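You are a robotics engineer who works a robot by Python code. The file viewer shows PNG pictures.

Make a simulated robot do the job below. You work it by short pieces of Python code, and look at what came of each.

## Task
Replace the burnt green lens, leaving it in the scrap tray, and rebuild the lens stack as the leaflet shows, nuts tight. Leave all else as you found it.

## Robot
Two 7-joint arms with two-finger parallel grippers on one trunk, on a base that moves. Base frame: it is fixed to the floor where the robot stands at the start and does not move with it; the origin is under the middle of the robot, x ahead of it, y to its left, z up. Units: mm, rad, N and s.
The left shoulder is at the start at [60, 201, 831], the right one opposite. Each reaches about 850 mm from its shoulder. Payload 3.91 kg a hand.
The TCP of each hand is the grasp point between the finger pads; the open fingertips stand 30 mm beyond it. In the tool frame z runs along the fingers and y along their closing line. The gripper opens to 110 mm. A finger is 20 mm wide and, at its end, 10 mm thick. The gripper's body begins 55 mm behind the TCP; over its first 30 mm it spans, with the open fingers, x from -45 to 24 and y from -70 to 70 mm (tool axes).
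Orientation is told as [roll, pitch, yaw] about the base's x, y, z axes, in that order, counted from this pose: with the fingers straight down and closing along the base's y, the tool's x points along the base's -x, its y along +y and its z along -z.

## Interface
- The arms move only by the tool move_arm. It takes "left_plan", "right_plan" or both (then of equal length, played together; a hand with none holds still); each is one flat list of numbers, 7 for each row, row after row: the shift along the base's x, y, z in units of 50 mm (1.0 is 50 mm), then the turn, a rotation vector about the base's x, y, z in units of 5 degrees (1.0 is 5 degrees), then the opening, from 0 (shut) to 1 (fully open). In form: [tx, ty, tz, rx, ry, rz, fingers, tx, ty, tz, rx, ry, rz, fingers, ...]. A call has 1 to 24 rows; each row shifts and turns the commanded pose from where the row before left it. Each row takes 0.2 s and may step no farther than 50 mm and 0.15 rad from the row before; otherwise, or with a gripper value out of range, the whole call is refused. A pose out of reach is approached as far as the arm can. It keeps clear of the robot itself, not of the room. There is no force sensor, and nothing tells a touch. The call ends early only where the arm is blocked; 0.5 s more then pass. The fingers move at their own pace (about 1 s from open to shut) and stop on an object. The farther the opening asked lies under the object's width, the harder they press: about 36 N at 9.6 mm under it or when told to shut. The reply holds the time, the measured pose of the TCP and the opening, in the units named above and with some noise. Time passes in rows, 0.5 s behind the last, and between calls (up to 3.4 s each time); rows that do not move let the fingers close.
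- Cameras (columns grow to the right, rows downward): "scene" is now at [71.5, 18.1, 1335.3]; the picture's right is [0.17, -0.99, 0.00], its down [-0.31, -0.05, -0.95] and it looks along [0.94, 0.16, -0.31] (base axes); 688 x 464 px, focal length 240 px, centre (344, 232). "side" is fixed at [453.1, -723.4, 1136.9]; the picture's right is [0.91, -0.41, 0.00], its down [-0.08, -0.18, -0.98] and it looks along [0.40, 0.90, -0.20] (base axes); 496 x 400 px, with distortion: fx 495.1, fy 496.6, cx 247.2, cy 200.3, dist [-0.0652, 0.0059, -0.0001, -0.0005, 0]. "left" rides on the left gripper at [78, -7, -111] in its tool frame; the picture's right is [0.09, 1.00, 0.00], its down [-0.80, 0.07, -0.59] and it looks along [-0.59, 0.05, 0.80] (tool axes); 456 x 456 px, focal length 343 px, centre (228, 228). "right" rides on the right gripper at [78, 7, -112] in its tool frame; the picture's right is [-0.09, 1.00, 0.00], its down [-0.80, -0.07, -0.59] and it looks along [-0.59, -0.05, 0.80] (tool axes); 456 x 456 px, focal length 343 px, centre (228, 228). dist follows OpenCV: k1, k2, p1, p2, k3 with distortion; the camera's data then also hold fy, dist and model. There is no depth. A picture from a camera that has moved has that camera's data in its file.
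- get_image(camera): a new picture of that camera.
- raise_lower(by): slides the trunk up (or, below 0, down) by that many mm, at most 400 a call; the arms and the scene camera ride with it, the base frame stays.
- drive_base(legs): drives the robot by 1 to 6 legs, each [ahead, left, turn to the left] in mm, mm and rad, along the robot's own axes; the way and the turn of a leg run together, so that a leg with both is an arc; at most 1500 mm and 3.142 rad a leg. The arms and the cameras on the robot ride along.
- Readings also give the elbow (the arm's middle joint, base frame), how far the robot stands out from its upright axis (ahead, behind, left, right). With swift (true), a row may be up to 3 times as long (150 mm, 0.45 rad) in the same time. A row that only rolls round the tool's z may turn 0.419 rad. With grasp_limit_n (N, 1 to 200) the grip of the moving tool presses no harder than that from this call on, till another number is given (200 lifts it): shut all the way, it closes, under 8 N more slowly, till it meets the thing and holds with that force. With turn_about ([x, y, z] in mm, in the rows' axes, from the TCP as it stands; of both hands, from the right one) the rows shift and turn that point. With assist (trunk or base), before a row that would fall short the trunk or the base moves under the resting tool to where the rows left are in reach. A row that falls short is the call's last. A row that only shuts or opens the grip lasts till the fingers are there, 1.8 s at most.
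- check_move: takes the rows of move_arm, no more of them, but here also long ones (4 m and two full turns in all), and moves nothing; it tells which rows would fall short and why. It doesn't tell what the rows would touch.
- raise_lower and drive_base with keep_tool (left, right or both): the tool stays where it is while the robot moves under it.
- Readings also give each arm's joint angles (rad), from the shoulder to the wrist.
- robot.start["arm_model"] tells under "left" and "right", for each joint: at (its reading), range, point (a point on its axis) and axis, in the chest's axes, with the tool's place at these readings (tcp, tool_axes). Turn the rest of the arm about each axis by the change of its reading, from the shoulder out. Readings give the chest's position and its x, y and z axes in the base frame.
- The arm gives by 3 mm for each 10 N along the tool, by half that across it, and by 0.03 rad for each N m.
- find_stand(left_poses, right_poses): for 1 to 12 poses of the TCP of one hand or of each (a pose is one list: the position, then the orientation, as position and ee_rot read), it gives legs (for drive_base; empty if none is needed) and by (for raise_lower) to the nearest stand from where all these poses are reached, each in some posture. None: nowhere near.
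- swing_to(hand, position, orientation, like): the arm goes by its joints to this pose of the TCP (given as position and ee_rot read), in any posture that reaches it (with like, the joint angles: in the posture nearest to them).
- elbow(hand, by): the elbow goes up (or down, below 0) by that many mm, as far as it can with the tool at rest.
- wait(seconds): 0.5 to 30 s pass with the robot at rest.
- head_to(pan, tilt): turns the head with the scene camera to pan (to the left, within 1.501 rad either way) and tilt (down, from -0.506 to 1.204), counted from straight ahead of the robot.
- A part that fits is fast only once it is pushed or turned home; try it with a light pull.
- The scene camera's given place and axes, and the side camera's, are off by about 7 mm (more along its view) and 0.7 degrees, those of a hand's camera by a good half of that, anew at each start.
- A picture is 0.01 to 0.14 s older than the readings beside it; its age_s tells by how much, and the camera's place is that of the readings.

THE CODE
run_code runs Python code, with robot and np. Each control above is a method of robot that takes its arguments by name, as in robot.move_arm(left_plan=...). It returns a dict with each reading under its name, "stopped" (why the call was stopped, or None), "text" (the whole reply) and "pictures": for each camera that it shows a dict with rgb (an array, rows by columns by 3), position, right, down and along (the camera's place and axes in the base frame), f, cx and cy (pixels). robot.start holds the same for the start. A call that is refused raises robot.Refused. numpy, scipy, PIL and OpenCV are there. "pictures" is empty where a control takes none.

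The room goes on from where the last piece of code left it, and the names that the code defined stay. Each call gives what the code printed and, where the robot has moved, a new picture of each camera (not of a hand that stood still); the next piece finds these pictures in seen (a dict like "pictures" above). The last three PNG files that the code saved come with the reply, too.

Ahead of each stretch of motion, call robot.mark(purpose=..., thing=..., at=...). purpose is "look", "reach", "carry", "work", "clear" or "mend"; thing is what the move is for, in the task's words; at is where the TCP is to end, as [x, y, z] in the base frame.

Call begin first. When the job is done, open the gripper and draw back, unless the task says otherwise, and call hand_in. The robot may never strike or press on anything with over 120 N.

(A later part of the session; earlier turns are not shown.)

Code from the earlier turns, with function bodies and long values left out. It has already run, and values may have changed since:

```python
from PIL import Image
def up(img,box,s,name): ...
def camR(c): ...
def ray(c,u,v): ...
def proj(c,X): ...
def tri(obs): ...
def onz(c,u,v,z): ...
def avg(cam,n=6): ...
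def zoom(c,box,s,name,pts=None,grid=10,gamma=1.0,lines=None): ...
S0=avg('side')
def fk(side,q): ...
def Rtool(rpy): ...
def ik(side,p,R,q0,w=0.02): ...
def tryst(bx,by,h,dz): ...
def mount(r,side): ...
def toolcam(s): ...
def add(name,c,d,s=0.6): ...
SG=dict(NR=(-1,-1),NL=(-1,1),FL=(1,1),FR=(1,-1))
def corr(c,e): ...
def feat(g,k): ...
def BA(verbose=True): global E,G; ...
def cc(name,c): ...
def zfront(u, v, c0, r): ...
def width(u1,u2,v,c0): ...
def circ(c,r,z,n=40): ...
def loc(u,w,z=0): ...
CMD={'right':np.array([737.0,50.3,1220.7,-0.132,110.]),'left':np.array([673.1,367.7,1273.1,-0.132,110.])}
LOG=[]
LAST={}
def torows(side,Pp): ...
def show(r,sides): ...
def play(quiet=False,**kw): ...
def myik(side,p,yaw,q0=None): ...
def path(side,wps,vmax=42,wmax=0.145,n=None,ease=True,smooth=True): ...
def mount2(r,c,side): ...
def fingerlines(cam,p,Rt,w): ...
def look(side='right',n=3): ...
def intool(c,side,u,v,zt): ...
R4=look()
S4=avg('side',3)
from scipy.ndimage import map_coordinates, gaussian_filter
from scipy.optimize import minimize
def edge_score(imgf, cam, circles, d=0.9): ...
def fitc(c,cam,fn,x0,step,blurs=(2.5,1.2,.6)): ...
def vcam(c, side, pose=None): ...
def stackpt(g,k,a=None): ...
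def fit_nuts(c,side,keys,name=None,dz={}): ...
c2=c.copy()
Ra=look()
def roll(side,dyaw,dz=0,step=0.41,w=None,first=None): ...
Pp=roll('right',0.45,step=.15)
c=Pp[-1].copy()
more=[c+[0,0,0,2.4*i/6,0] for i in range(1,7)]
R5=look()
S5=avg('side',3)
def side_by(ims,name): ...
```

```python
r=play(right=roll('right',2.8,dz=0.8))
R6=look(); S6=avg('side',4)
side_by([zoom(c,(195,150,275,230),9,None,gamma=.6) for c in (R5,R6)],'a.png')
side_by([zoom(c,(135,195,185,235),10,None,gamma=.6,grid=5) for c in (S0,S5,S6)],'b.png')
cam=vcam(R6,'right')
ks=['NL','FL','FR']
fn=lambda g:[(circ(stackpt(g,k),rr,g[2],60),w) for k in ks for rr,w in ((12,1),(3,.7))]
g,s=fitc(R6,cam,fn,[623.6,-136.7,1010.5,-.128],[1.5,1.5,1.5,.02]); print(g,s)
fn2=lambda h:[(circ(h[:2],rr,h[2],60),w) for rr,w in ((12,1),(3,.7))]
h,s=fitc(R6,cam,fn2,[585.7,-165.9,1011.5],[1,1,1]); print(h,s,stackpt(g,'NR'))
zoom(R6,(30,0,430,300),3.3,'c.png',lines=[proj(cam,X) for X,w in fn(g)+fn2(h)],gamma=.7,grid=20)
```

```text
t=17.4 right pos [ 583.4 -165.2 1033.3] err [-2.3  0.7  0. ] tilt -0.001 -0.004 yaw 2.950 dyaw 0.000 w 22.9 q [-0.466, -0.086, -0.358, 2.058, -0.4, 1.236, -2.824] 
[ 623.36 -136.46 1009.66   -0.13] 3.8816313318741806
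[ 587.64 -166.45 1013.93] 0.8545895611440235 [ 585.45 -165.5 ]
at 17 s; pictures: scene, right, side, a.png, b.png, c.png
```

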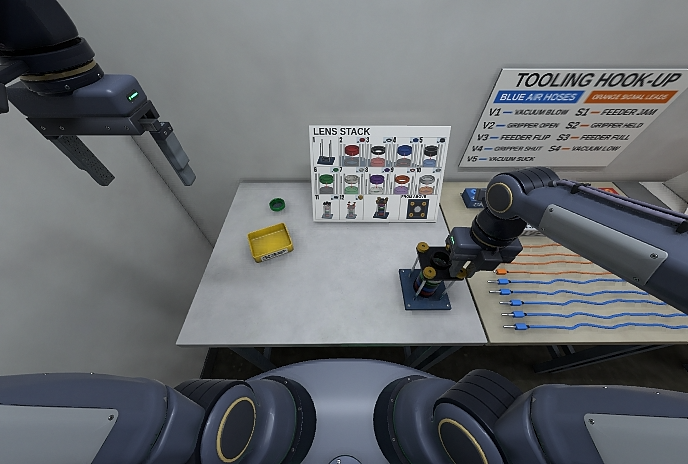

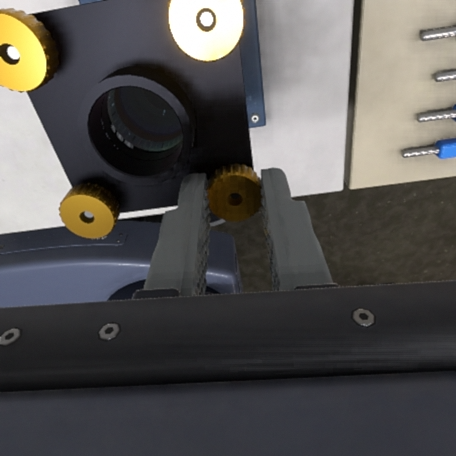

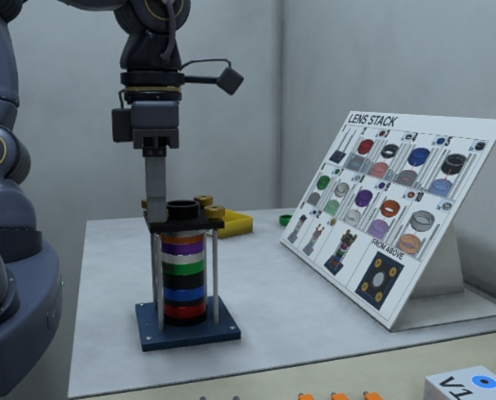

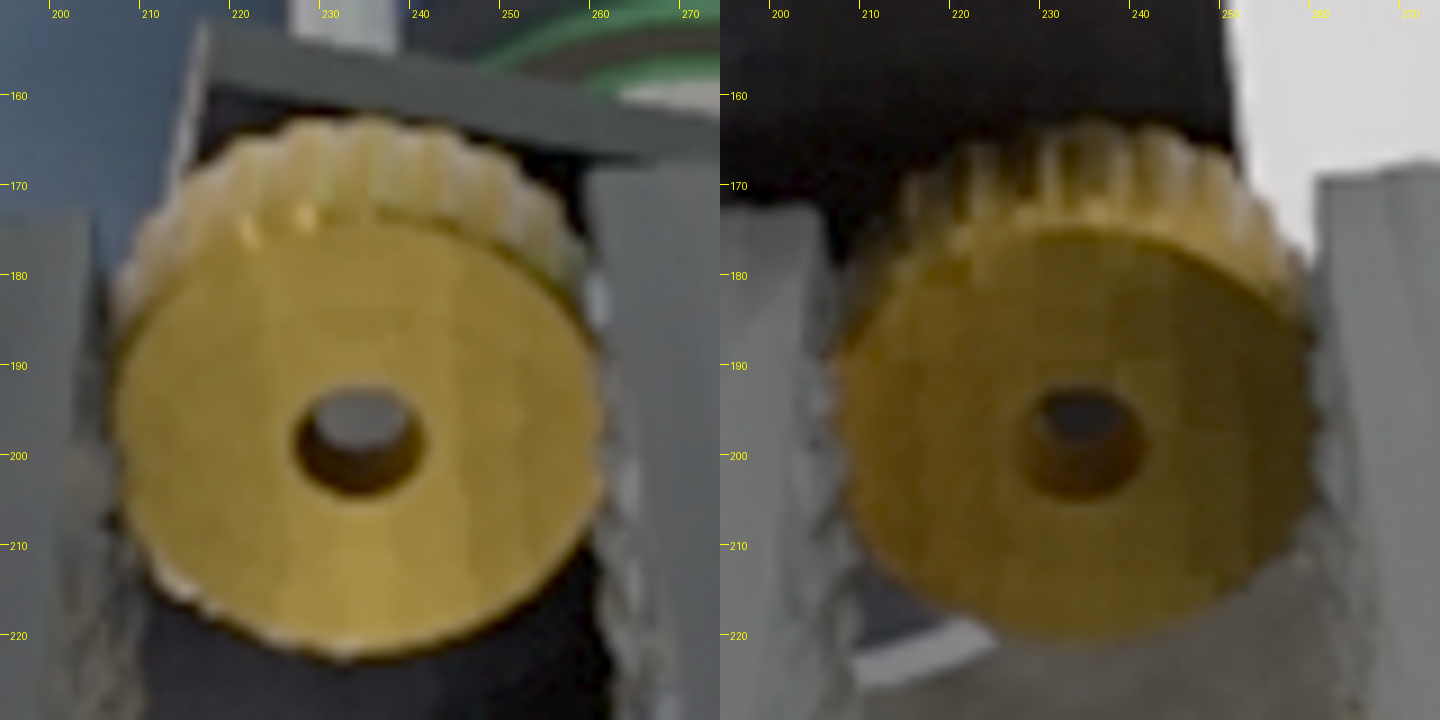

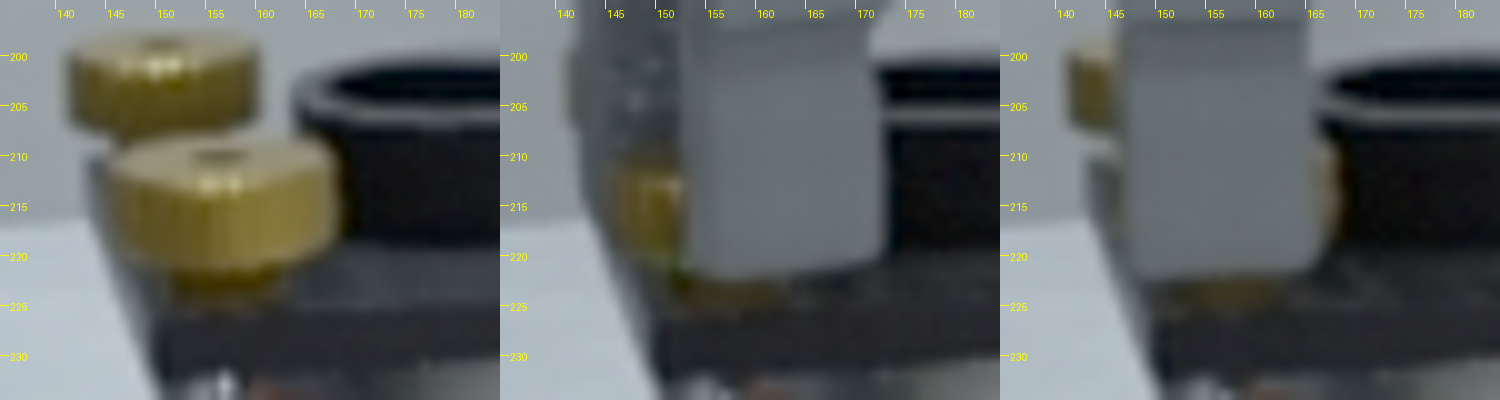

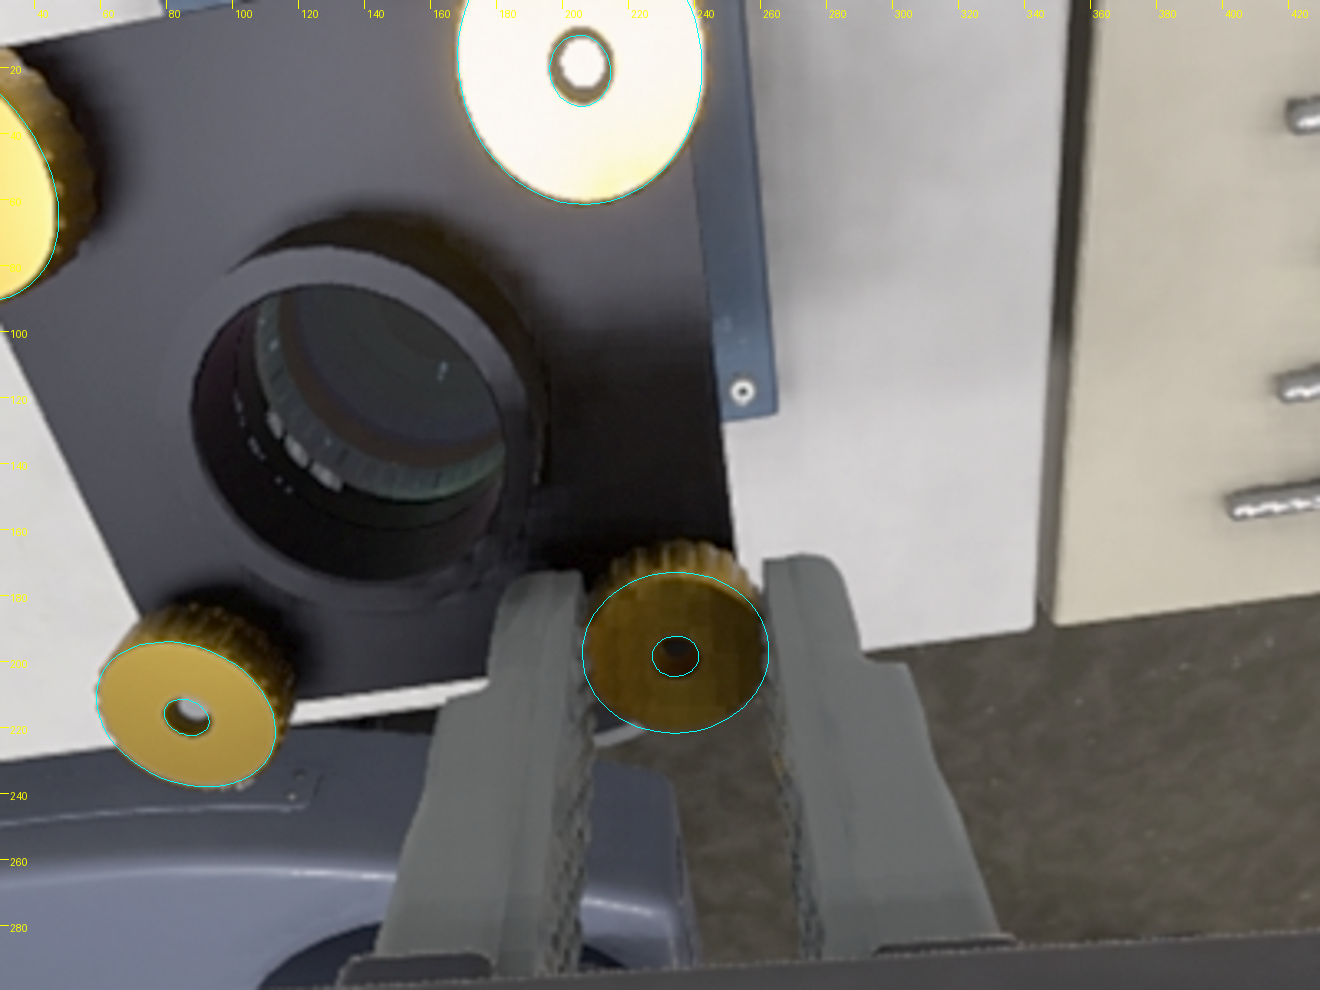

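```python
import time
def P_(side,**k):
    c=CMD[side].copy()
    for a,v in k.items():
        if a=='xy': c[:2]=v[:2]
        elif a[0]=='d': c[['x','y','z','yaw','w'].index(a[1:])]+=v
        else: c[['x','y','z','yaw','w'].index(a)]=v
    return c
def release(side,w,quiet=True):
    r=play(quiet=quiet,**{side:[P_(side,w=w)]})
    if r[side+'_width']<w-2.5: r=robot.wait(seconds=0.5)
    return r
def back_and_grip(side,xy,zgrip,yaw_to,lift=10,w=33,quiet=True):
    c=CMD[side].copy(); sg=np.sign(yaw_to-c[3]); rows=[]
    p=c.copy(); p[:2]=xy[:2]; p[2]=zgrip+lift; p[3]+=sg*.1; p[4]=w; rows.append(p)
    y0=p[3]; y1=yaw_to-sg*.1; N=int(np.ceil(abs(y1-y0)/.415))
    for i in range(1,N+1): q=p.copy(); q[3]=y0+(y1-y0)*i/N; rows.append(q)
    q=q.copy(); q[3]=yaw_to; q[2]=zgrip+2; rows.append(q)
    q=q.copy(); q[2]=zgrip; rows.append(q)
    q=q.copy(); q[4]=0; rows.append(q); rows.append(q)
    return play(quiet=quiet,**{side:rows})
t0=time.time()
xy=np.array([585.6,-165.7])
release('right',33,False)
r=back_and_grip('right',xy,1033.3,-2.72,quiet=False)
r=play(right=roll('right',5.7,dz=3.3))
def nut_height(ks,side='right',name=None):
    c=look(side,2); cam=vcam(c,side)
    fn=lambda g:[(circ(stackpt(g,k),rr,g[2],60),w) for k in ks for rr,w in ((12,1),(3,.7))]
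    g,s=fitc(c,cam,fn,[623.5,-136.6,1009.5,-.129],[1.5,1.5,1.5,.02]); print('fit',g,round(s,2))
    if name: zoom(c,(30,0,430,300),3.3,name,lines=[proj(cam,X) for X,w in fn(g)],gamma=.7,grid=20)
    return c,g
R7,g=nut_height(['NL','FL','FR'])
S7=avg('side',3)
side_by([zoom(c,(195,150,275,230),9,None,gamma=.6) for c in (R6,R7)],'a.png')
side_by([zoom(c,(135,195,185,235),10,None,gamma=.6,grid=5) for c in (S0,S6,S7)],'b.png')
print(time.time()-t0)
```

```text
t=18.1 right pos [ 585.6 -166.  1033.3] err [-0.1 -0.1  0. ] tilt 0.000 0.002 yaw 2.950 dyaw -0.001 w 32.9 q [-0.466, -0.087, -0.356, 2.058, -0.403, 1.232, -2.822] 
t=22.7 right pos [ 584.8 -166.3 1034.1] err [-0.8 -0.6  0.8] tilt 0.001 -0.003 yaw -2.720 dyaw -0.009 w 22.7 q [-0.183, -0.084, -0.093, 2.059, -0.38, 1.225, 2.829] 
t=26.0 right pos [ 583.9 -167.4 1035.4] err [-1.7 -1.7 -1.2] tilt 0.000 0.000 yaw 2.980 dyaw 0.000 w 22.7 q [-0.522, -0.093, -0.405, 2.056, -0.407, 1.243, -2.845] 
fit [ 623.37 -136.55 1011.91   -0.13] 4.06
9.215306520462036
at 26 s; pictures: scene, side, a.png, b.png
```

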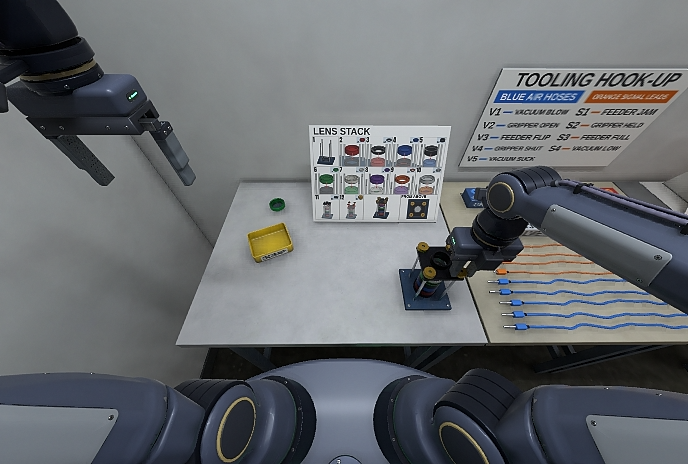

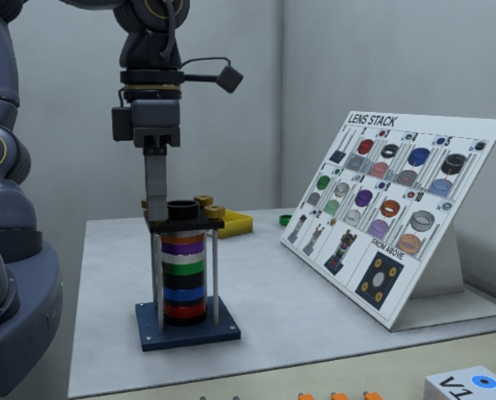

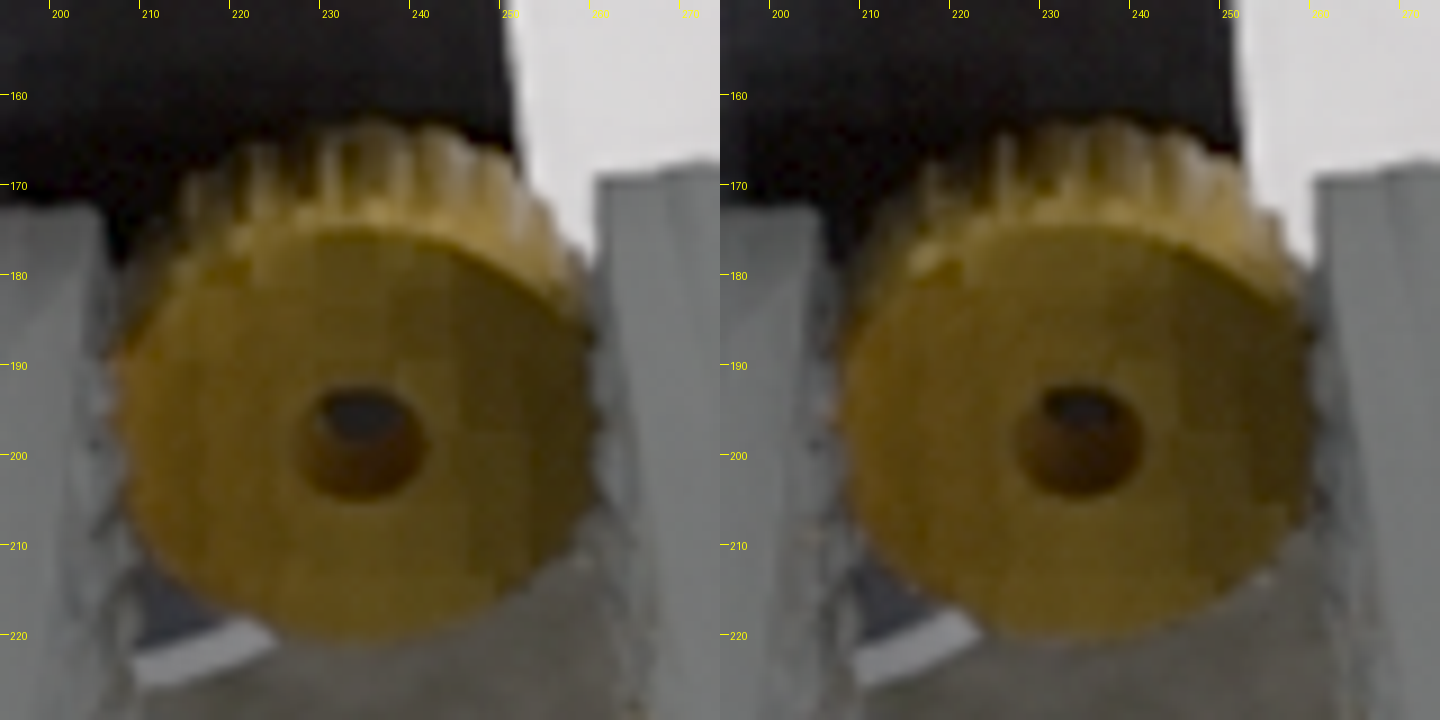

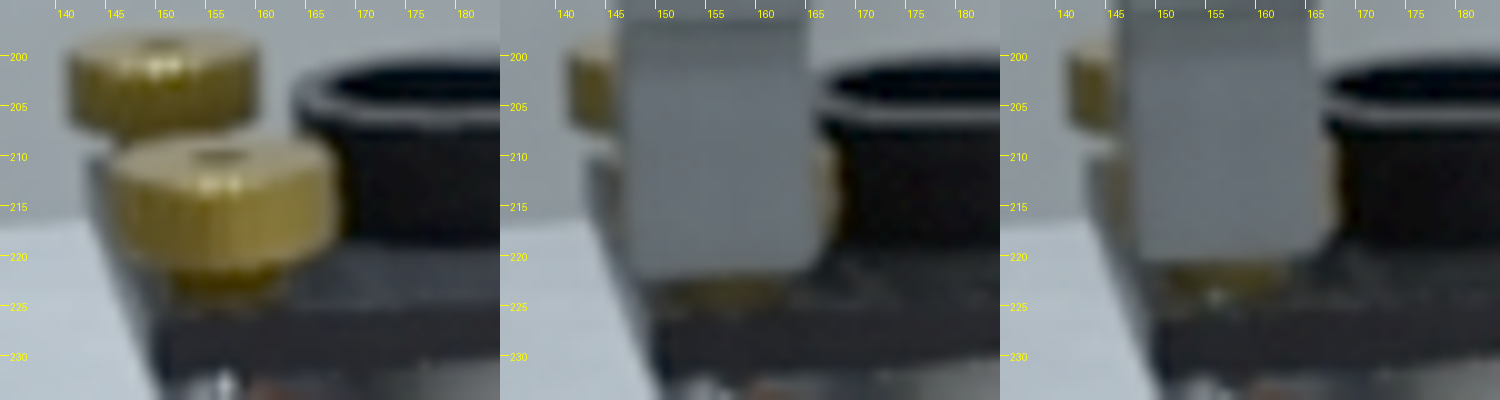

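```python
Z0=1009.8
turns={'NR':5.65+5.7}
zg=1034.3
for i in range(4):
    release('right',33)
    r=back_and_grip('right',xy,zg,-2.72)
    assert r['right_width']<24.5
    r=play(right=roll('right',5.7,dz=3.3)); turns['NR']+=5.7
    c,g=nut_height(['NL','FL','FR'])
    lag=g[2]-Z0; print('turns %.2f lag %.2f rise %.2f'%(turns['NR']/6.283,lag,3.3-lag))
    if lag<1.1: break
    zg+=0.9
R8=c; S8=avg('side',3)
side_by([zoom(c,(195,150,275,230),9,None,gamma=.6) for c in (R7,R8)],'a.png')
side_by([zoom(c,(135,195,185,235),10,None,gamma=.6,grid=5) for c in (S0,S7,S8)],'b.png')
```

```text
t=34.6 right pos [ 584.5 -166.9 1035.6] err [-1.1 -1.2 -2. ] tilt 0.000 -0.006 yaw 2.980 dyaw -0.007 w 23.2 q [-0.476, -0.087, -0.365, 2.053, -0.4, 1.244, -2.848] 
fit [ 623.3  -136.46 1012.05   -0.12] 4.08
turns 2.71 lag 2.25 rise 1.05
t=43.5 right pos [ 584.5 -166.5 1036.4] err [-1.1 -0.8 -2.1] tilt 0.003 0.002 yaw 2.980 dyaw -0.003 w 23.2 q [-0.429, -0.093, -0.318, 2.056, -0.401, 1.239, -2.848] 
fit [ 622.82 -136.53 1013.25   -0.13] 4.11
turns 3.62 lag 3.45 rise -0.15
t=52.1 right pos [ 584.3 -166.3 1038. ] err [-1.3 -0.6 -1.4] tilt 0.001 0.004 yaw 2.980 dyaw -0.004 w 23.3 q [-0.415, -0.094, -0.302, 2.053, -0.401, 1.244, -2.85] 
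fit [ 623.55 -136.49 1011.91   -0.13] 4.13
turns 4.53 lag 2.11 rise 1.19
t=60.9 right pos [ 584.6 -167.7 1038.5] err [-1.  -2.  -1.8] tilt 0.000 -0.003 yaw 2.980 dyaw 0.001 w 23.4 q [-0.426, -0.093, -0.314, 2.051, -0.398, 1.244, -2.857] 
fit [ 623.62 -136.42 1012.57   -0.13] 4.12
turns 5.44 lag 2.77 rise 0.53
at 61 s; pictures: scene, side, a.png, b.png
```

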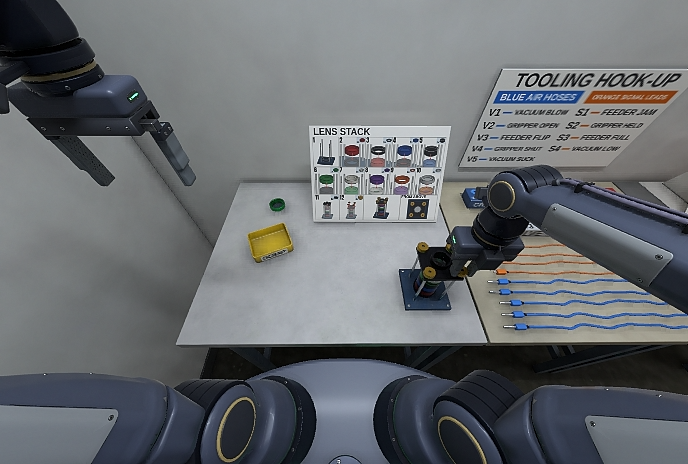

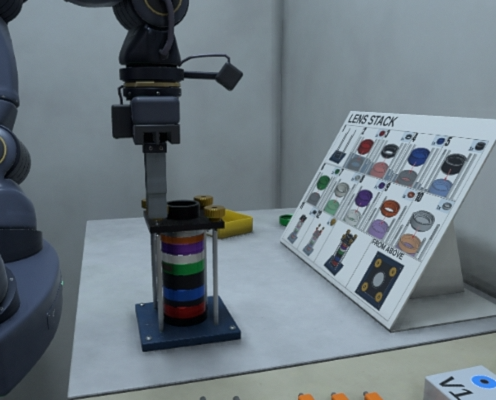

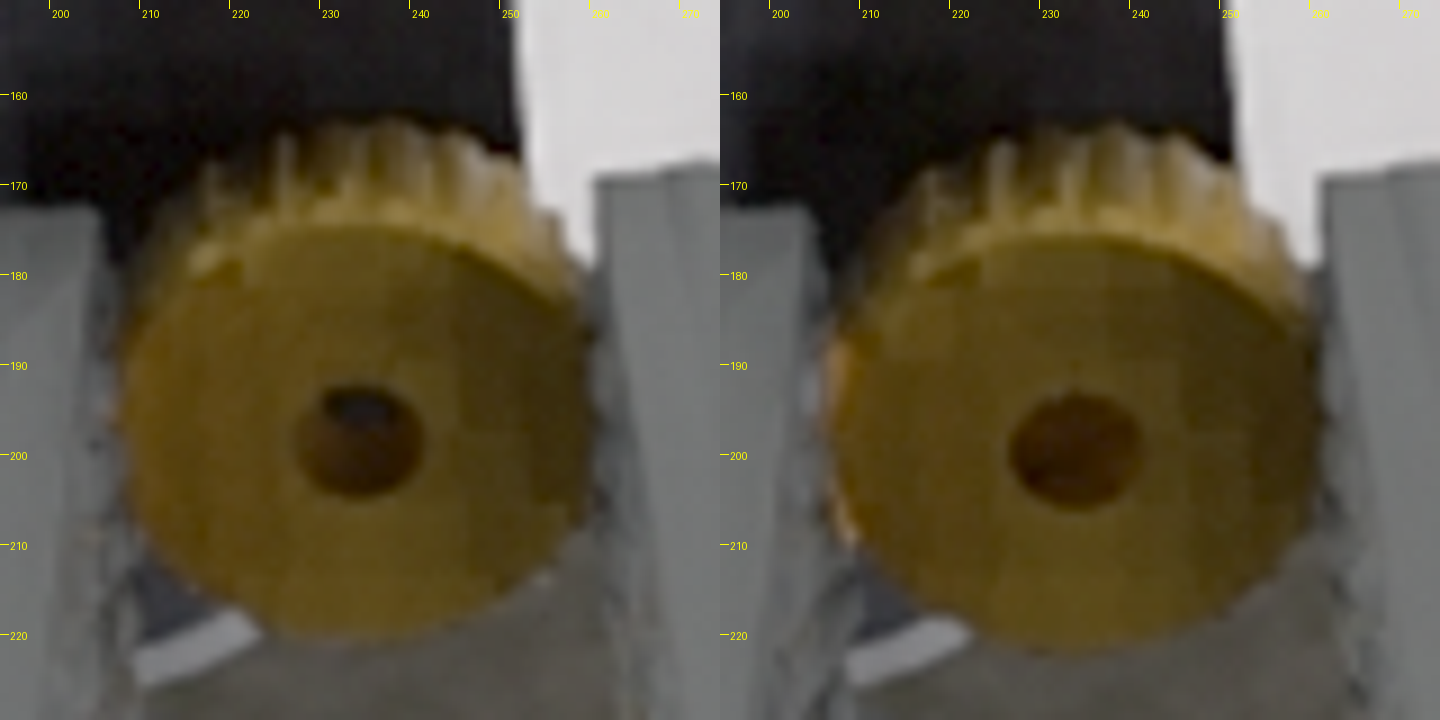

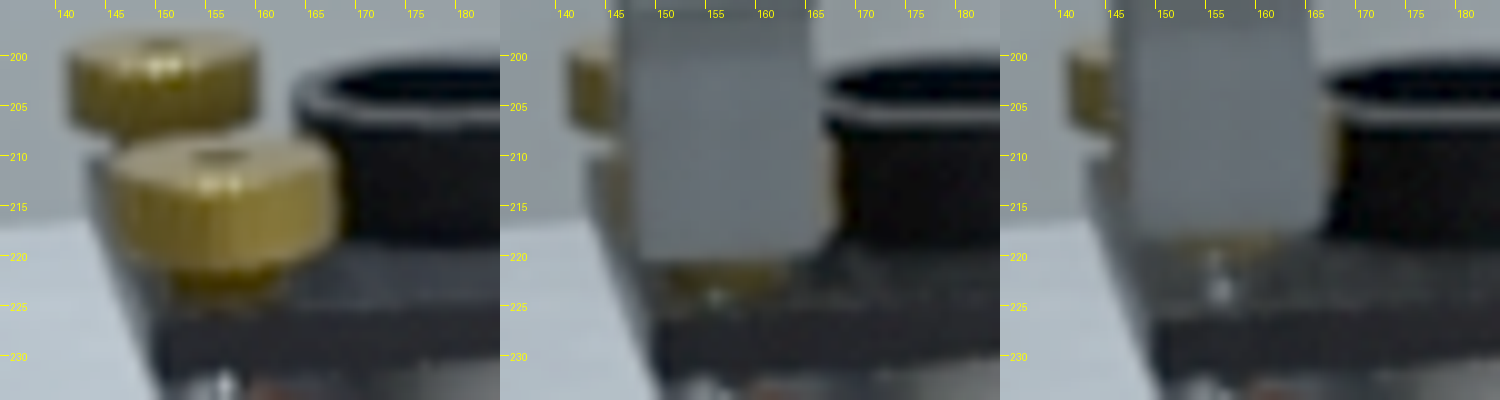

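```python
def back_and_grip(side,xy,zgrip,yaw_to,w=33,quiet=True,zclear=1042.0):
    c=CMD[side].copy(); sg=np.sign(yaw_to-c[3]); rows=[]
    p=c.copy(); p[4]=w
    if zgrip<zclear-0.5:
        p[:2]=xy[:2]; p[2]=zclear; p[3]+=sg*.1; rows.append(p)
        y0=p[3]; y1=yaw_to-sg*.1; N=int(np.ceil(abs(y1-y0)/.415))
        for i in range(1,N+1): q=p.copy(); q[3]=y0+(y1-y0)*i/N; rows.append(q)
        q=q.copy(); q[3]=yaw_to; q[2]=zgrip; rows.append(q); rows.append(q)
    else:
        N=int(np.ceil(abs(yaw_to-c[3])/.415)); e=np.r_[xy[:2],zgrip,yaw_to,w]
        for i in range(1,N+1): q=p+(e-p)*i/N; rows.append(q)
    q=q.copy(); q[4]=0; rows.append(q); rows.append(q)
    return play(quiet=quiet,**{side:rows})
for i in range(5):
    zg=1032.8+turns['NR']/6.283
    release('right',33)
    r=back_and_grip('right',xy,zg,-2.76)
    assert r['right_width']<24.5
    r=play(right=roll('right',5.76,dz=3.6)); turns['NR']+=5.76
    c,g=nut_height(['NL','FL','FR'])
    lag=g[2]-Z0; print('turns %.2f lag %.2f'%(turns['NR']/6.283,lag))
    if lag<1.2: break
R9=c; S9=avg('side',3)
side_by([zoom(c,(195,150,275,230),9,None,gamma=.6) for c in (R8,R9)],'a.png')
side_by([zoom(c,(135,190,185,235),10,None,gamma=.6,grid=5) for c in (S0,S8,S9)],'b.png')
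```

```text
t=69.8 right pos [ 584.8 -166.5 1037.7] err [-0.8 -0.8 -4.1] tilt 0.001 0.000 yaw 3.000 dyaw -0.001 w 23.7 q [-0.311, -0.087, -0.204, 2.049, -0.387, 1.241, -2.885] 
fit [ 622.13 -136.49 1013.49   -0.13] 4.12
turns 6.35 lag 3.69
t=78.5 right pos [ 584.4 -167.1 1039. ] err [-1.2 -1.4 -3.8] tilt 0.001 -0.001 yaw 3.000 dyaw -0.002 w 23.8 q [-0.344, -0.093, -0.234, 2.046, -0.391, 1.251, -2.882] 
fit [ 623.62 -136.24 1013.99   -0.13] 4.05
turns 7.27 lag 4.19
t=87.5 right pos [ 582.9 -166.8 1040.2] err [-2.7 -1.1 -3.5] tilt 0.001 -0.008 yaw 3.000 dyaw 0.000 w 23.5 q [-0.41, -0.093, -0.295, 2.044, -0.396, 1.258, -2.876] 
fit [ 623.93 -136.18 1013.96   -0.13] 3.94
turns 8.19 lag 4.16
t=96.4 right pos [ 584.6 -165.7 1040.6] err [-1.  0. -4.] tilt -0.001 -0.005 yaw 3.000 dyaw -0.003 w 22.9 q [-0.311, -0.091, -0.204, 2.04, -0.386, 1.255, -2.885] 
fit [ 622.85 -135.8  1013.96   -0.13] 4.02
turns 9.10 lag 4.16
t=104.7 right pos [ 584.7 -166.6 1040.8] err [-0.9 -0.9 -4.7] tilt 0.002 0.002 yaw 3.000 dyaw 0.004 w 23.3 q [-0.251, -0.093, -0.147, 2.046, -0.384, 1.25, -2.897] 
fit [ 623.94 -136.68 1015.71   -0.14] 4.05
turns 10.02 lag 5.91
at 105 s; pictures: scene, side, a.png, b.png
```

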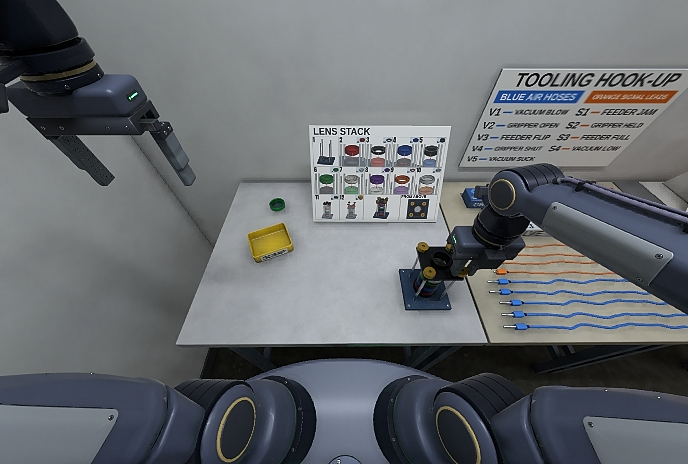

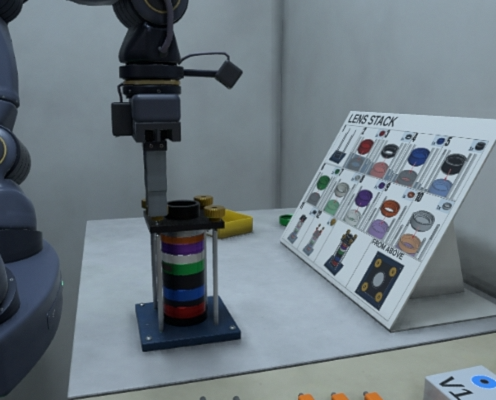

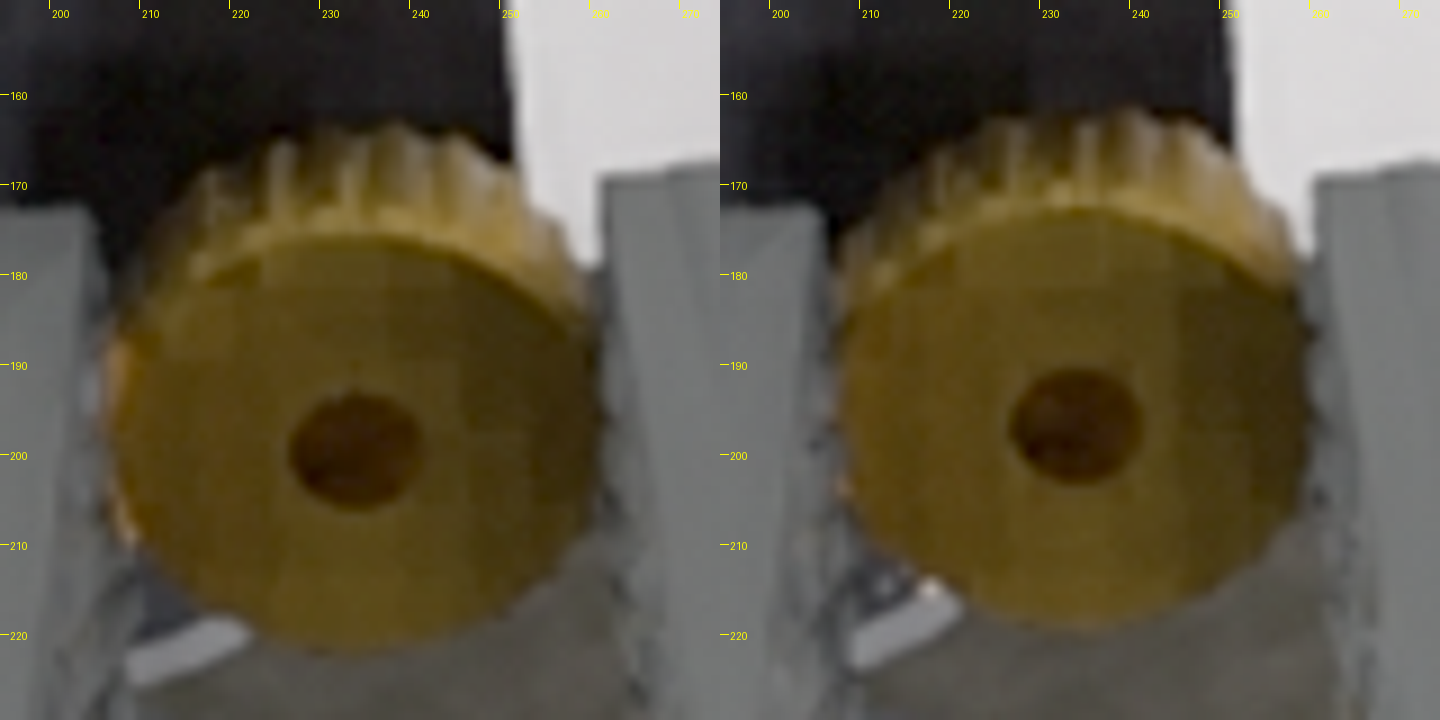

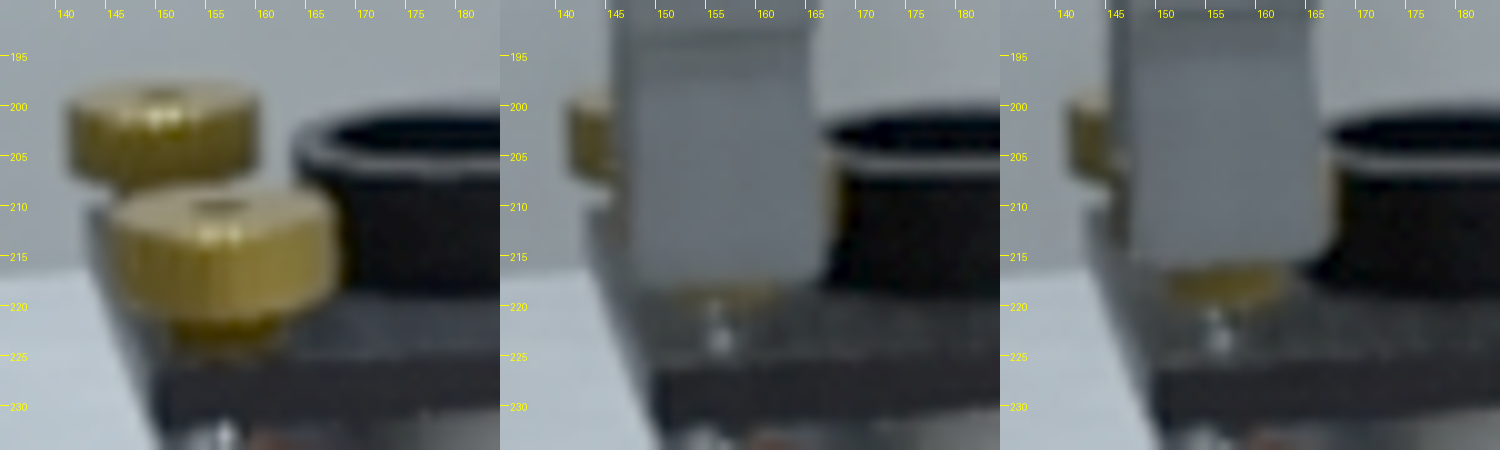

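```python
for cm,r in LOG:
    c=cm['right']; p=np.array(r['right_position']); e=r['right_ee_rot']
    print(r['time'],'cmd z %.1f yaw %.2f w %.0f'%(c[2],c[3],c[4]),'meas',p,'err',(p-c[:3]).round(1),'dyaw %.3f'%((e[2]-c[3]+np.pi)%(2*np.pi)-np.pi),r['right_width'],r['chest position'])
print(LOG[-1][1]['text'])
```

```text
11.4 cmd z 1062.0 yaw -2.65 w 36 meas [ 589.6 -167.  1062.5] err [3.4 0.8 0.5] dyaw 0.004 35.8 [301.9, 128.0, 1030.5]
12.4 cmd z 1032.8 yaw -2.70 w 36 meas [ 582.7 -165.2 1032.8] err [-1.6  0.5  0. ] dyaw -0.005 35.8 [301.9, 128.0, 1030.5]
13.3 cmd z 1032.5 yaw -2.70 w 0 meas [ 584.6 -167.2 1032.3] err [-1.1 -1.3 -0.2] dyaw -0.005 23.9 [301.8, 128.1, 1030.5]
15.6 cmd z 1032.5 yaw 0.15 w 0 meas [ 585.9 -166.3 1033.3] err [ 0.2 -0.4  0.8] dyaw 0.006 22.9 [304.6, 127.2, 1030.1]
17.4 cmd z 1033.3 yaw 2.95 w 0 meas [ 583.4 -165.2 1033.3] err [-2.3  0.7  0. ] dyaw 0.000 22.9 [304.1, 127.0, 1030.1]
18.1 cmd z 1033.3 yaw 2.95 w 33 meas [ 585.6 -166.  1033.3] err [-0.1 -0.1  0. ] dyaw -0.001 32.9 [304.3, 127.0, 1030.1]
22.7 cmd z 1033.3 yaw -2.72 w 0 meas [ 584.8 -166.3 1034.1] err [-0.8 -0.6  0.8] dyaw -0.009 22.7 [304.4, 127.0, 1030.2]
26.0 cmd z 1036.6 yaw 2.98 w 0 meas [ 583.9 -167.4 1035.4] err [-1.7 -1.7 -1.2] dyaw 0.000 22.7 [304.4, 126.9, 1029.7]
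26.8 cmd z 1036.6 yaw 2.98 w 33 meas [ 584.3 -166.1 1035.4] err [-1.3 -0.4 -1.2] dyaw 0.000 32.8 [304.3, 127.0, 1029.8]
31.4 cmd z 1034.3 yaw -2.72 w 0 meas [ 584.8 -165.9 1034.9] err [-0.8 -0.2  0.6] dyaw 0.001 23.2 [304.3, 126.8, 1029.8]
34.6 cmd z 1037.6 yaw 2.98 w 0 meas [ 584.5 -166.9 1035.6] err [-1.1 -1.2 -2. ] dyaw -0.007 23.2 [302.8, 127.1, 1031.1]
35.5 cmd z 1037.6 yaw 2.98 w 33 meas [ 584.2 -165.5 1036.2] err [-1.4  0.2 -1.4] dyaw 0.000 32.8 [303.2, 127.1, 1031.1]
40.2 cmd z 1035.2 yaw -2.72 w 0 meas [ 585.5 -166.8 1034. ] err [-0.1 -1.1 -1.2] dyaw -0.005 23.3 [303.2, 127.1, 1031.1]
43.5 cmd z 1038.5 yaw 2.98 w 0 meas [ 584.5 -166.5 1036.4] err [-1.1 -0.8 -2.1] dyaw -0.003 23.2 [303.6, 127.8, 1030.1]
44.3 cmd z 1038.5 yaw 2.98 w 33 meas [ 585.2 -166.7 1036.4] err [-0.4 -1.  -2.1] dyaw -0.003 32.8 [303.5, 127.9, 1030.2]
48.9 cmd z 1036.1 yaw -2.72 w 0 meas [ 584.  -166.3 1034.4] err [-1.6 -0.6 -1.7] dyaw -0.006 23.3 [303.5, 127.9, 1030.1]
52.1 cmd z 1039.4 yaw 2.98 w 0 meas [ 584.3 -166.3 1038. ] err [-1.3 -0.6 -1.4] dyaw -0.004 23.3 [303.1, 127.8, 1031.0]
52.9 cmd z 1039.4 yaw 2.98 w 33 meas [ 584.2 -166.3 1038. ] err [-1.4 -0.6 -1.4] dyaw -0.005 33.5 [303.1, 127.8, 1031.1]
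57.5 cmd z 1037.0 yaw -2.72 w 0 meas [ 585.  -166.2 1036.7] err [-0.6 -0.5 -0.3] dyaw -0.007 23.4 [303.1, 127.8, 1031.1]
60.9 cmd z 1040.3 yaw 2.98 w 0 meas [ 584.6 -167.7 1038.5] err [-1.  -2.  -1.8] dyaw 0.001 23.4 [303.0, 127.7, 1031.3]
61.6 cmd z 1040.3 yaw 2.98 w 33 meas [ 584.8 -167.7 1039. ] err [-0.8 -2.  -1.3] dyaw -0.001 32.5 [303.1, 127.8, 1031.3]
66.4 cmd z 1038.2 yaw -2.76 w 0 meas [ 585.3 -165.8 1035.2] err [-0.3 -0.1 -3. ] dyaw -0.002 23.7 [303.1, 127.8, 1031.3]
69.8 cmd z 1041.8 yaw 3.00 w 0 meas [ 584.8 -166.5 1037.7] err [-0.8 -0.8 -4.1] dyaw -0.001 23.7 [303.1, 127.8, 1031.3]
70.6 cmd z 1041.8 yaw 3.00 w 33 meas [ 585.2 -166.1 1037.9] err [-0.4 -0.4 -3.9] dyaw -0.001 32.9 [303.1, 127.8, 1031.3]
75.1 cmd z 1039.2 yaw -2.76 w 0 meas [ 583.5 -165.2 1036.4] err [-2.1  0.5 -2.8] dyaw -0.005 23.8 [303.1, 127.8, 1030.6]
78.5 cmd z 1042.8 yaw 3.00 w 0 meas [ 584.4 -167.1 1039. ] err [-1.2 -1.4 -3.8] dyaw -0.002 23.8 [303.1, 127.8, 1030.6]
79.5 cmd z 1042.8 yaw 3.00 w 33 meas [ 585.  -166.3 1040.3] err [-0.6 -0.6 -2.5] dyaw -0.003 33.0 [303.1, 127.8, 1030.6]
84.0 cmd z 1040.1 yaw -2.76 w 0 meas [ 584.6 -166.  1036.2] err [-1.  -0.3 -3.9] dyaw -0.002 23.5 [303.1, 127.8, 1030.6]
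87.5 cmd z 1043.7 yaw 3.00 w 0 meas [ 582.9 -166.8 1040.2] err [-2.7 -1.1 -3.5] dyaw 0.000 23.5 [303.1, 127.8, 1030.7]
88.2 cmd z 1043.7 yaw 3.00 w 33 meas [ 582.9 -166.4 1039.5] err [-2.7 -0.7 -4.2] dyaw 0.000 32.3 [303.1, 127.8, 1030.7]
92.8 cmd z 1041.0 yaw -2.76 w 0 meas [ 584.5 -165.8 1037.1] err [-1.1 -0.1 -3.9] dyaw -0.001 23.0 [303.1, 127.8, 1030.7]
96.4 cmd z 1044.6 yaw 3.00 w 0 meas [ 584.6 -165.7 1040.6] err [-1.  0. -4.] dyaw -0.003 22.9 [303.1, 127.8, 1030.7]
97.1 cmd z 1044.6 yaw 3.00 w 33 meas [ 584.4 -165.5 1040.2] err [-1.2  0.2 -4.4] dyaw -0.002 33.2 [303.1, 127.8, 1030.7]
101.2 cmd z 1041.9 yaw -2.76 w 0 meas [ 584.6 -166.2 1038. ] err [-1.  -0.5 -3.9] dyaw 0.001 23.3 [303.1, 127.8, 1030.7]
104.7 cmd z 1045.5 yaw 3.00 w 0 meas [ 584.7 -166.6 1040.8] err [-0.9 -0.9 -4.7] dyaw 0.004 23.3 [303.0, 127.7, 1030.7]
time: 104.7
left_position: [677.1, 368.3, 1272.4]
left_ee_rot: [-0.001, 0.002, -0.131]
left_width: 109.9
left_joint angles: [-0.065, -0.009, 0.188, 1.211, -0.372, 2.004, 0.106]
left_elbow: [402.3, 434.8, 1348.7]
right_position: [584.7, -166.6, 1040.8]
right_ee_rot: [0.002, 0.002, 3.004]
right_width: 23.3
right_joint angles: [-0.251, -0.093, -0.147, 2.046, -0.384, 1.25, -2.897]
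right_elbow: [288.3, -198.4, 1344.5]
right joints allow a turn about the tool's z of: [5.934, 0.0]
trunk travel left (down, up): [-475.0, 115.0]
robot x, y, heading: [303.5, 126.4, -0.136]
stands out: [422.0, 287.0, 385.0, 391.0]
chest position: [303.0, 127.7, 1030.7]
chest axes: [[0.9913, -0.1313, -0.0009], [0.1313, 0.9913, 0.0], [0.0008, -0.0001, 1.0]]
head pan, tilt: [0.0, 0.899]
at 105 s; pictures: none, as the robot has not moved
```

```python
CMD['right'][2]=1040.6
robot.mark(purpose='work',thing='nut',at=[585,-166,1049])
r=play(right=[P_('right',dz=4),P_('right',dz=8)])
R10,g=nut_height(['NL','FL','FR']); S10=avg('side',3)
side_by([zoom(c,(135,180,185,235),10,None,gamma=.6,grid=5) for c in (S0,S9,S10)],'b.png')
side_by([zoom(c,(195,150,275,230),9,None,gamma=.6) for c in (R9,R10)],'a.png')
```

```text
t=105.5 right pos [ 584.6 -166.3 1048.1] err [-1.  -0.6 -0.5] tilt 0.002 0.002 yaw 3.000 dyaw 0.002 w 23.3 q [-0.257, -0.099, -0.14, 2.025, -0.379, 1.279, -2.896] 
fit [ 623.42 -136.88 1010.21   -0.13] 4.19
at 106 s; pictures: scene, right, side, b.png, a.png
```

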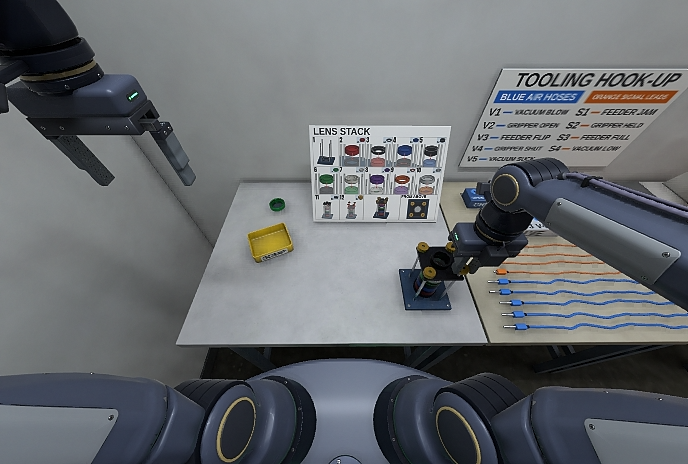

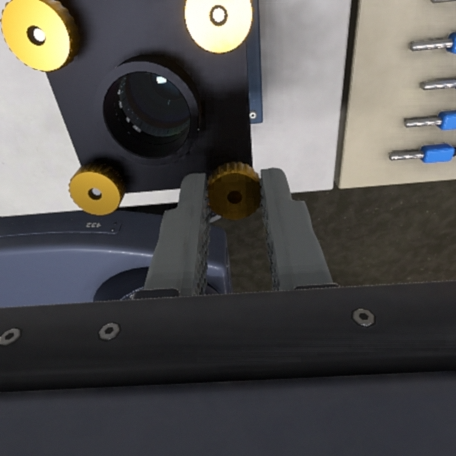

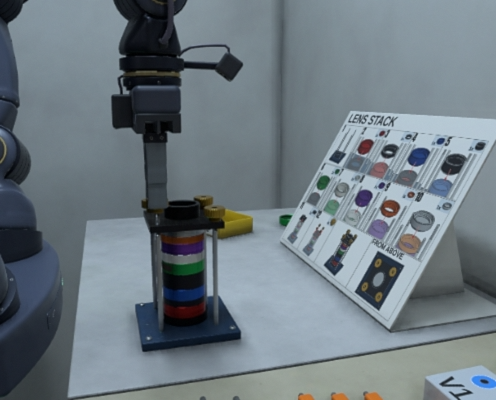

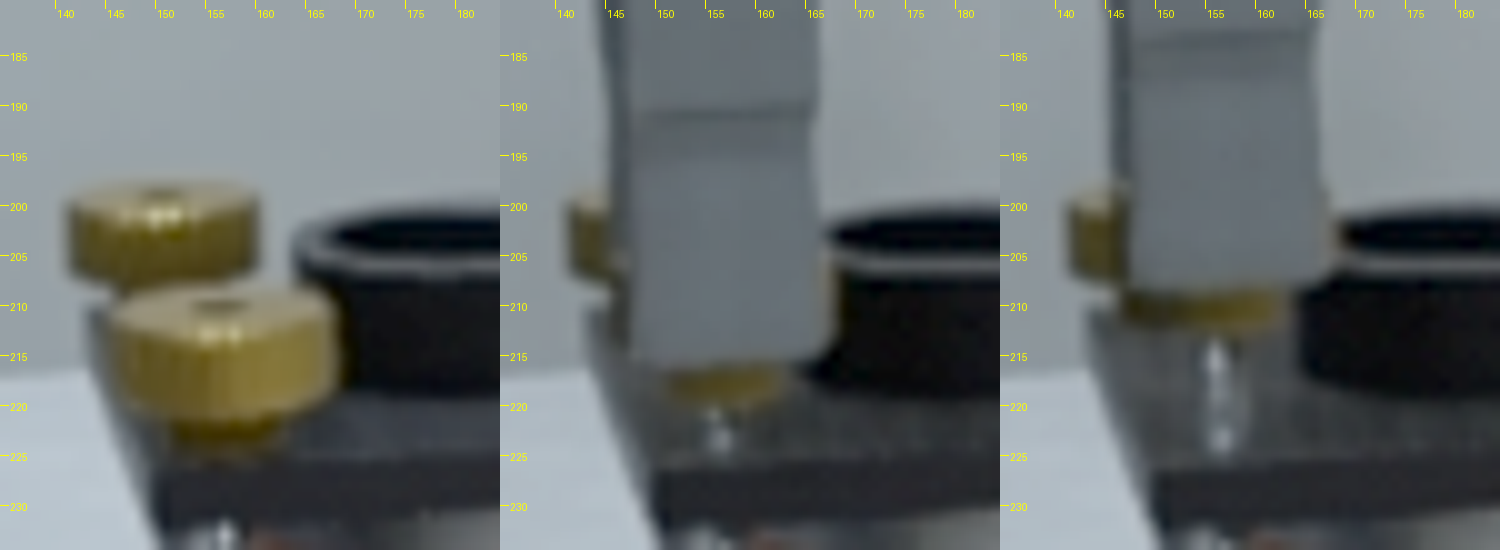

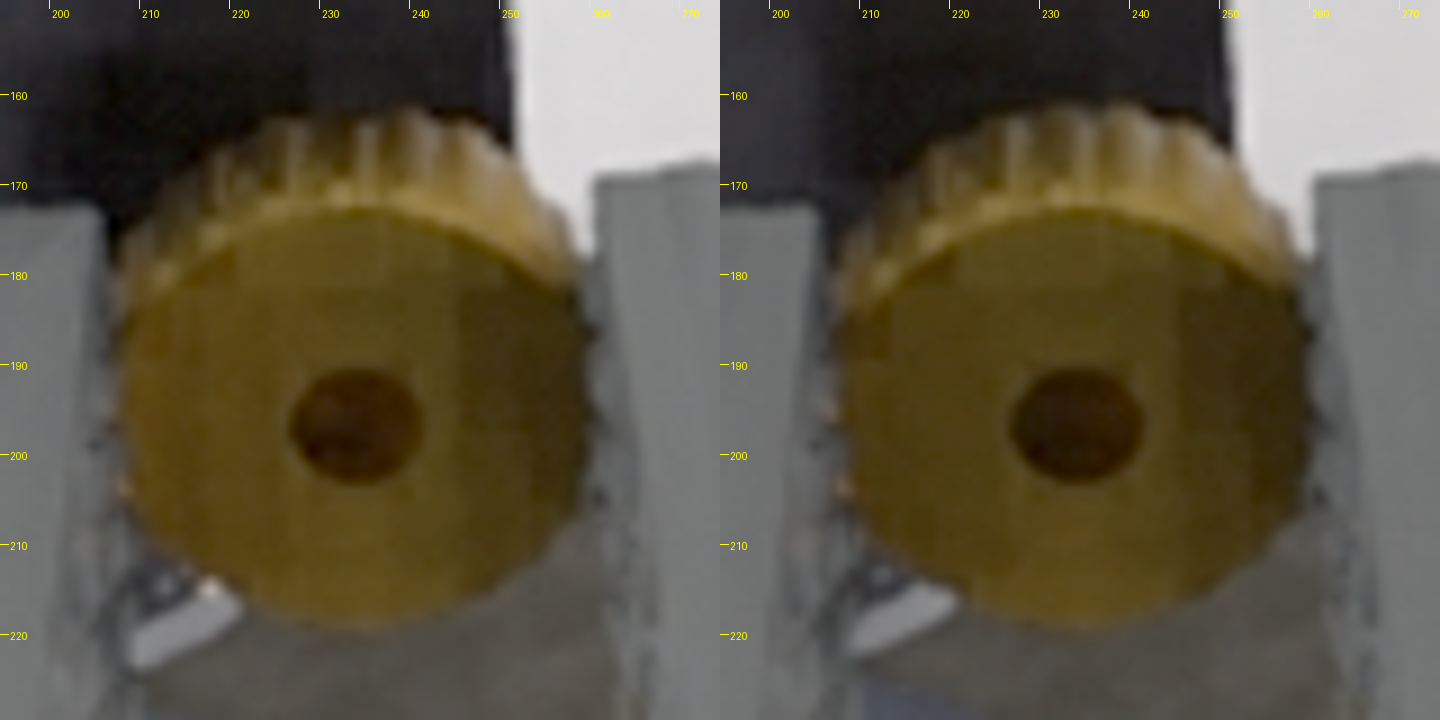

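```python
G[0],G[1],G[2],G[3],G[4]=622.2,-137.2,-0.130,33.8,1010.3
CMD['right'][:3]=[584.6,-166.3,1048.3]
def sync(side,r=None,k=0.6,axes=(0,1,2)):
    r=r or LAST['r']; p=np.array(r[side+'_position'])
    for a in axes: CMD[side][a]+=k*(p[a]-CMD[side][a])
SPOT={'NR':loc(-10,165),'FL':loc(45,165),'NL':loc(100,165),'FR':loc(155,165)}
print(SPOT)
s=SPOT['NR']; c=CMD['right']
robot.mark(purpose='carry',thing='nut',at=[float(s[0]),float(s[1]),889.5])
m=loc(-20,100)
Pp=path('right',[[c[0],c[1],1066,2.85,0],[m[0],m[1],1062,1.5,0],[s[0],s[1],990,0.7,0],[s[0],s[1],897,0.1,0]])
print(len(Pp)); print(robot.check_move(right_plan=torows('right',Pp))['text'])
r=play(right=Pp)
Rn=look(); Sn=avg('side',3)
zoom(Sn,(100,150,300,330),6,'a.png',gamma=.8)
```

```text
{'NR': array([633.67,  27.7 ,   0.  ]), 'FL': array([688.21,  20.57,   0.  ]), 'NL': array([742.75,  13.44,   0.  ]), 'FR': array([797.28,   6.31,   0.  ])}
22
every row is in reach
t=110.3 right pos [633.9  29.9 894.8] err [ 0.2  2.2 -2.2] tilt -0.002 0.004 yaw 0.100 dyaw 0.000 w 23.3 q [-0.646, 0.55, -0.145, 2.094, -0.353, 0.714, 0.574]
at 110 s; pictures: scene, right, side, a.png
```

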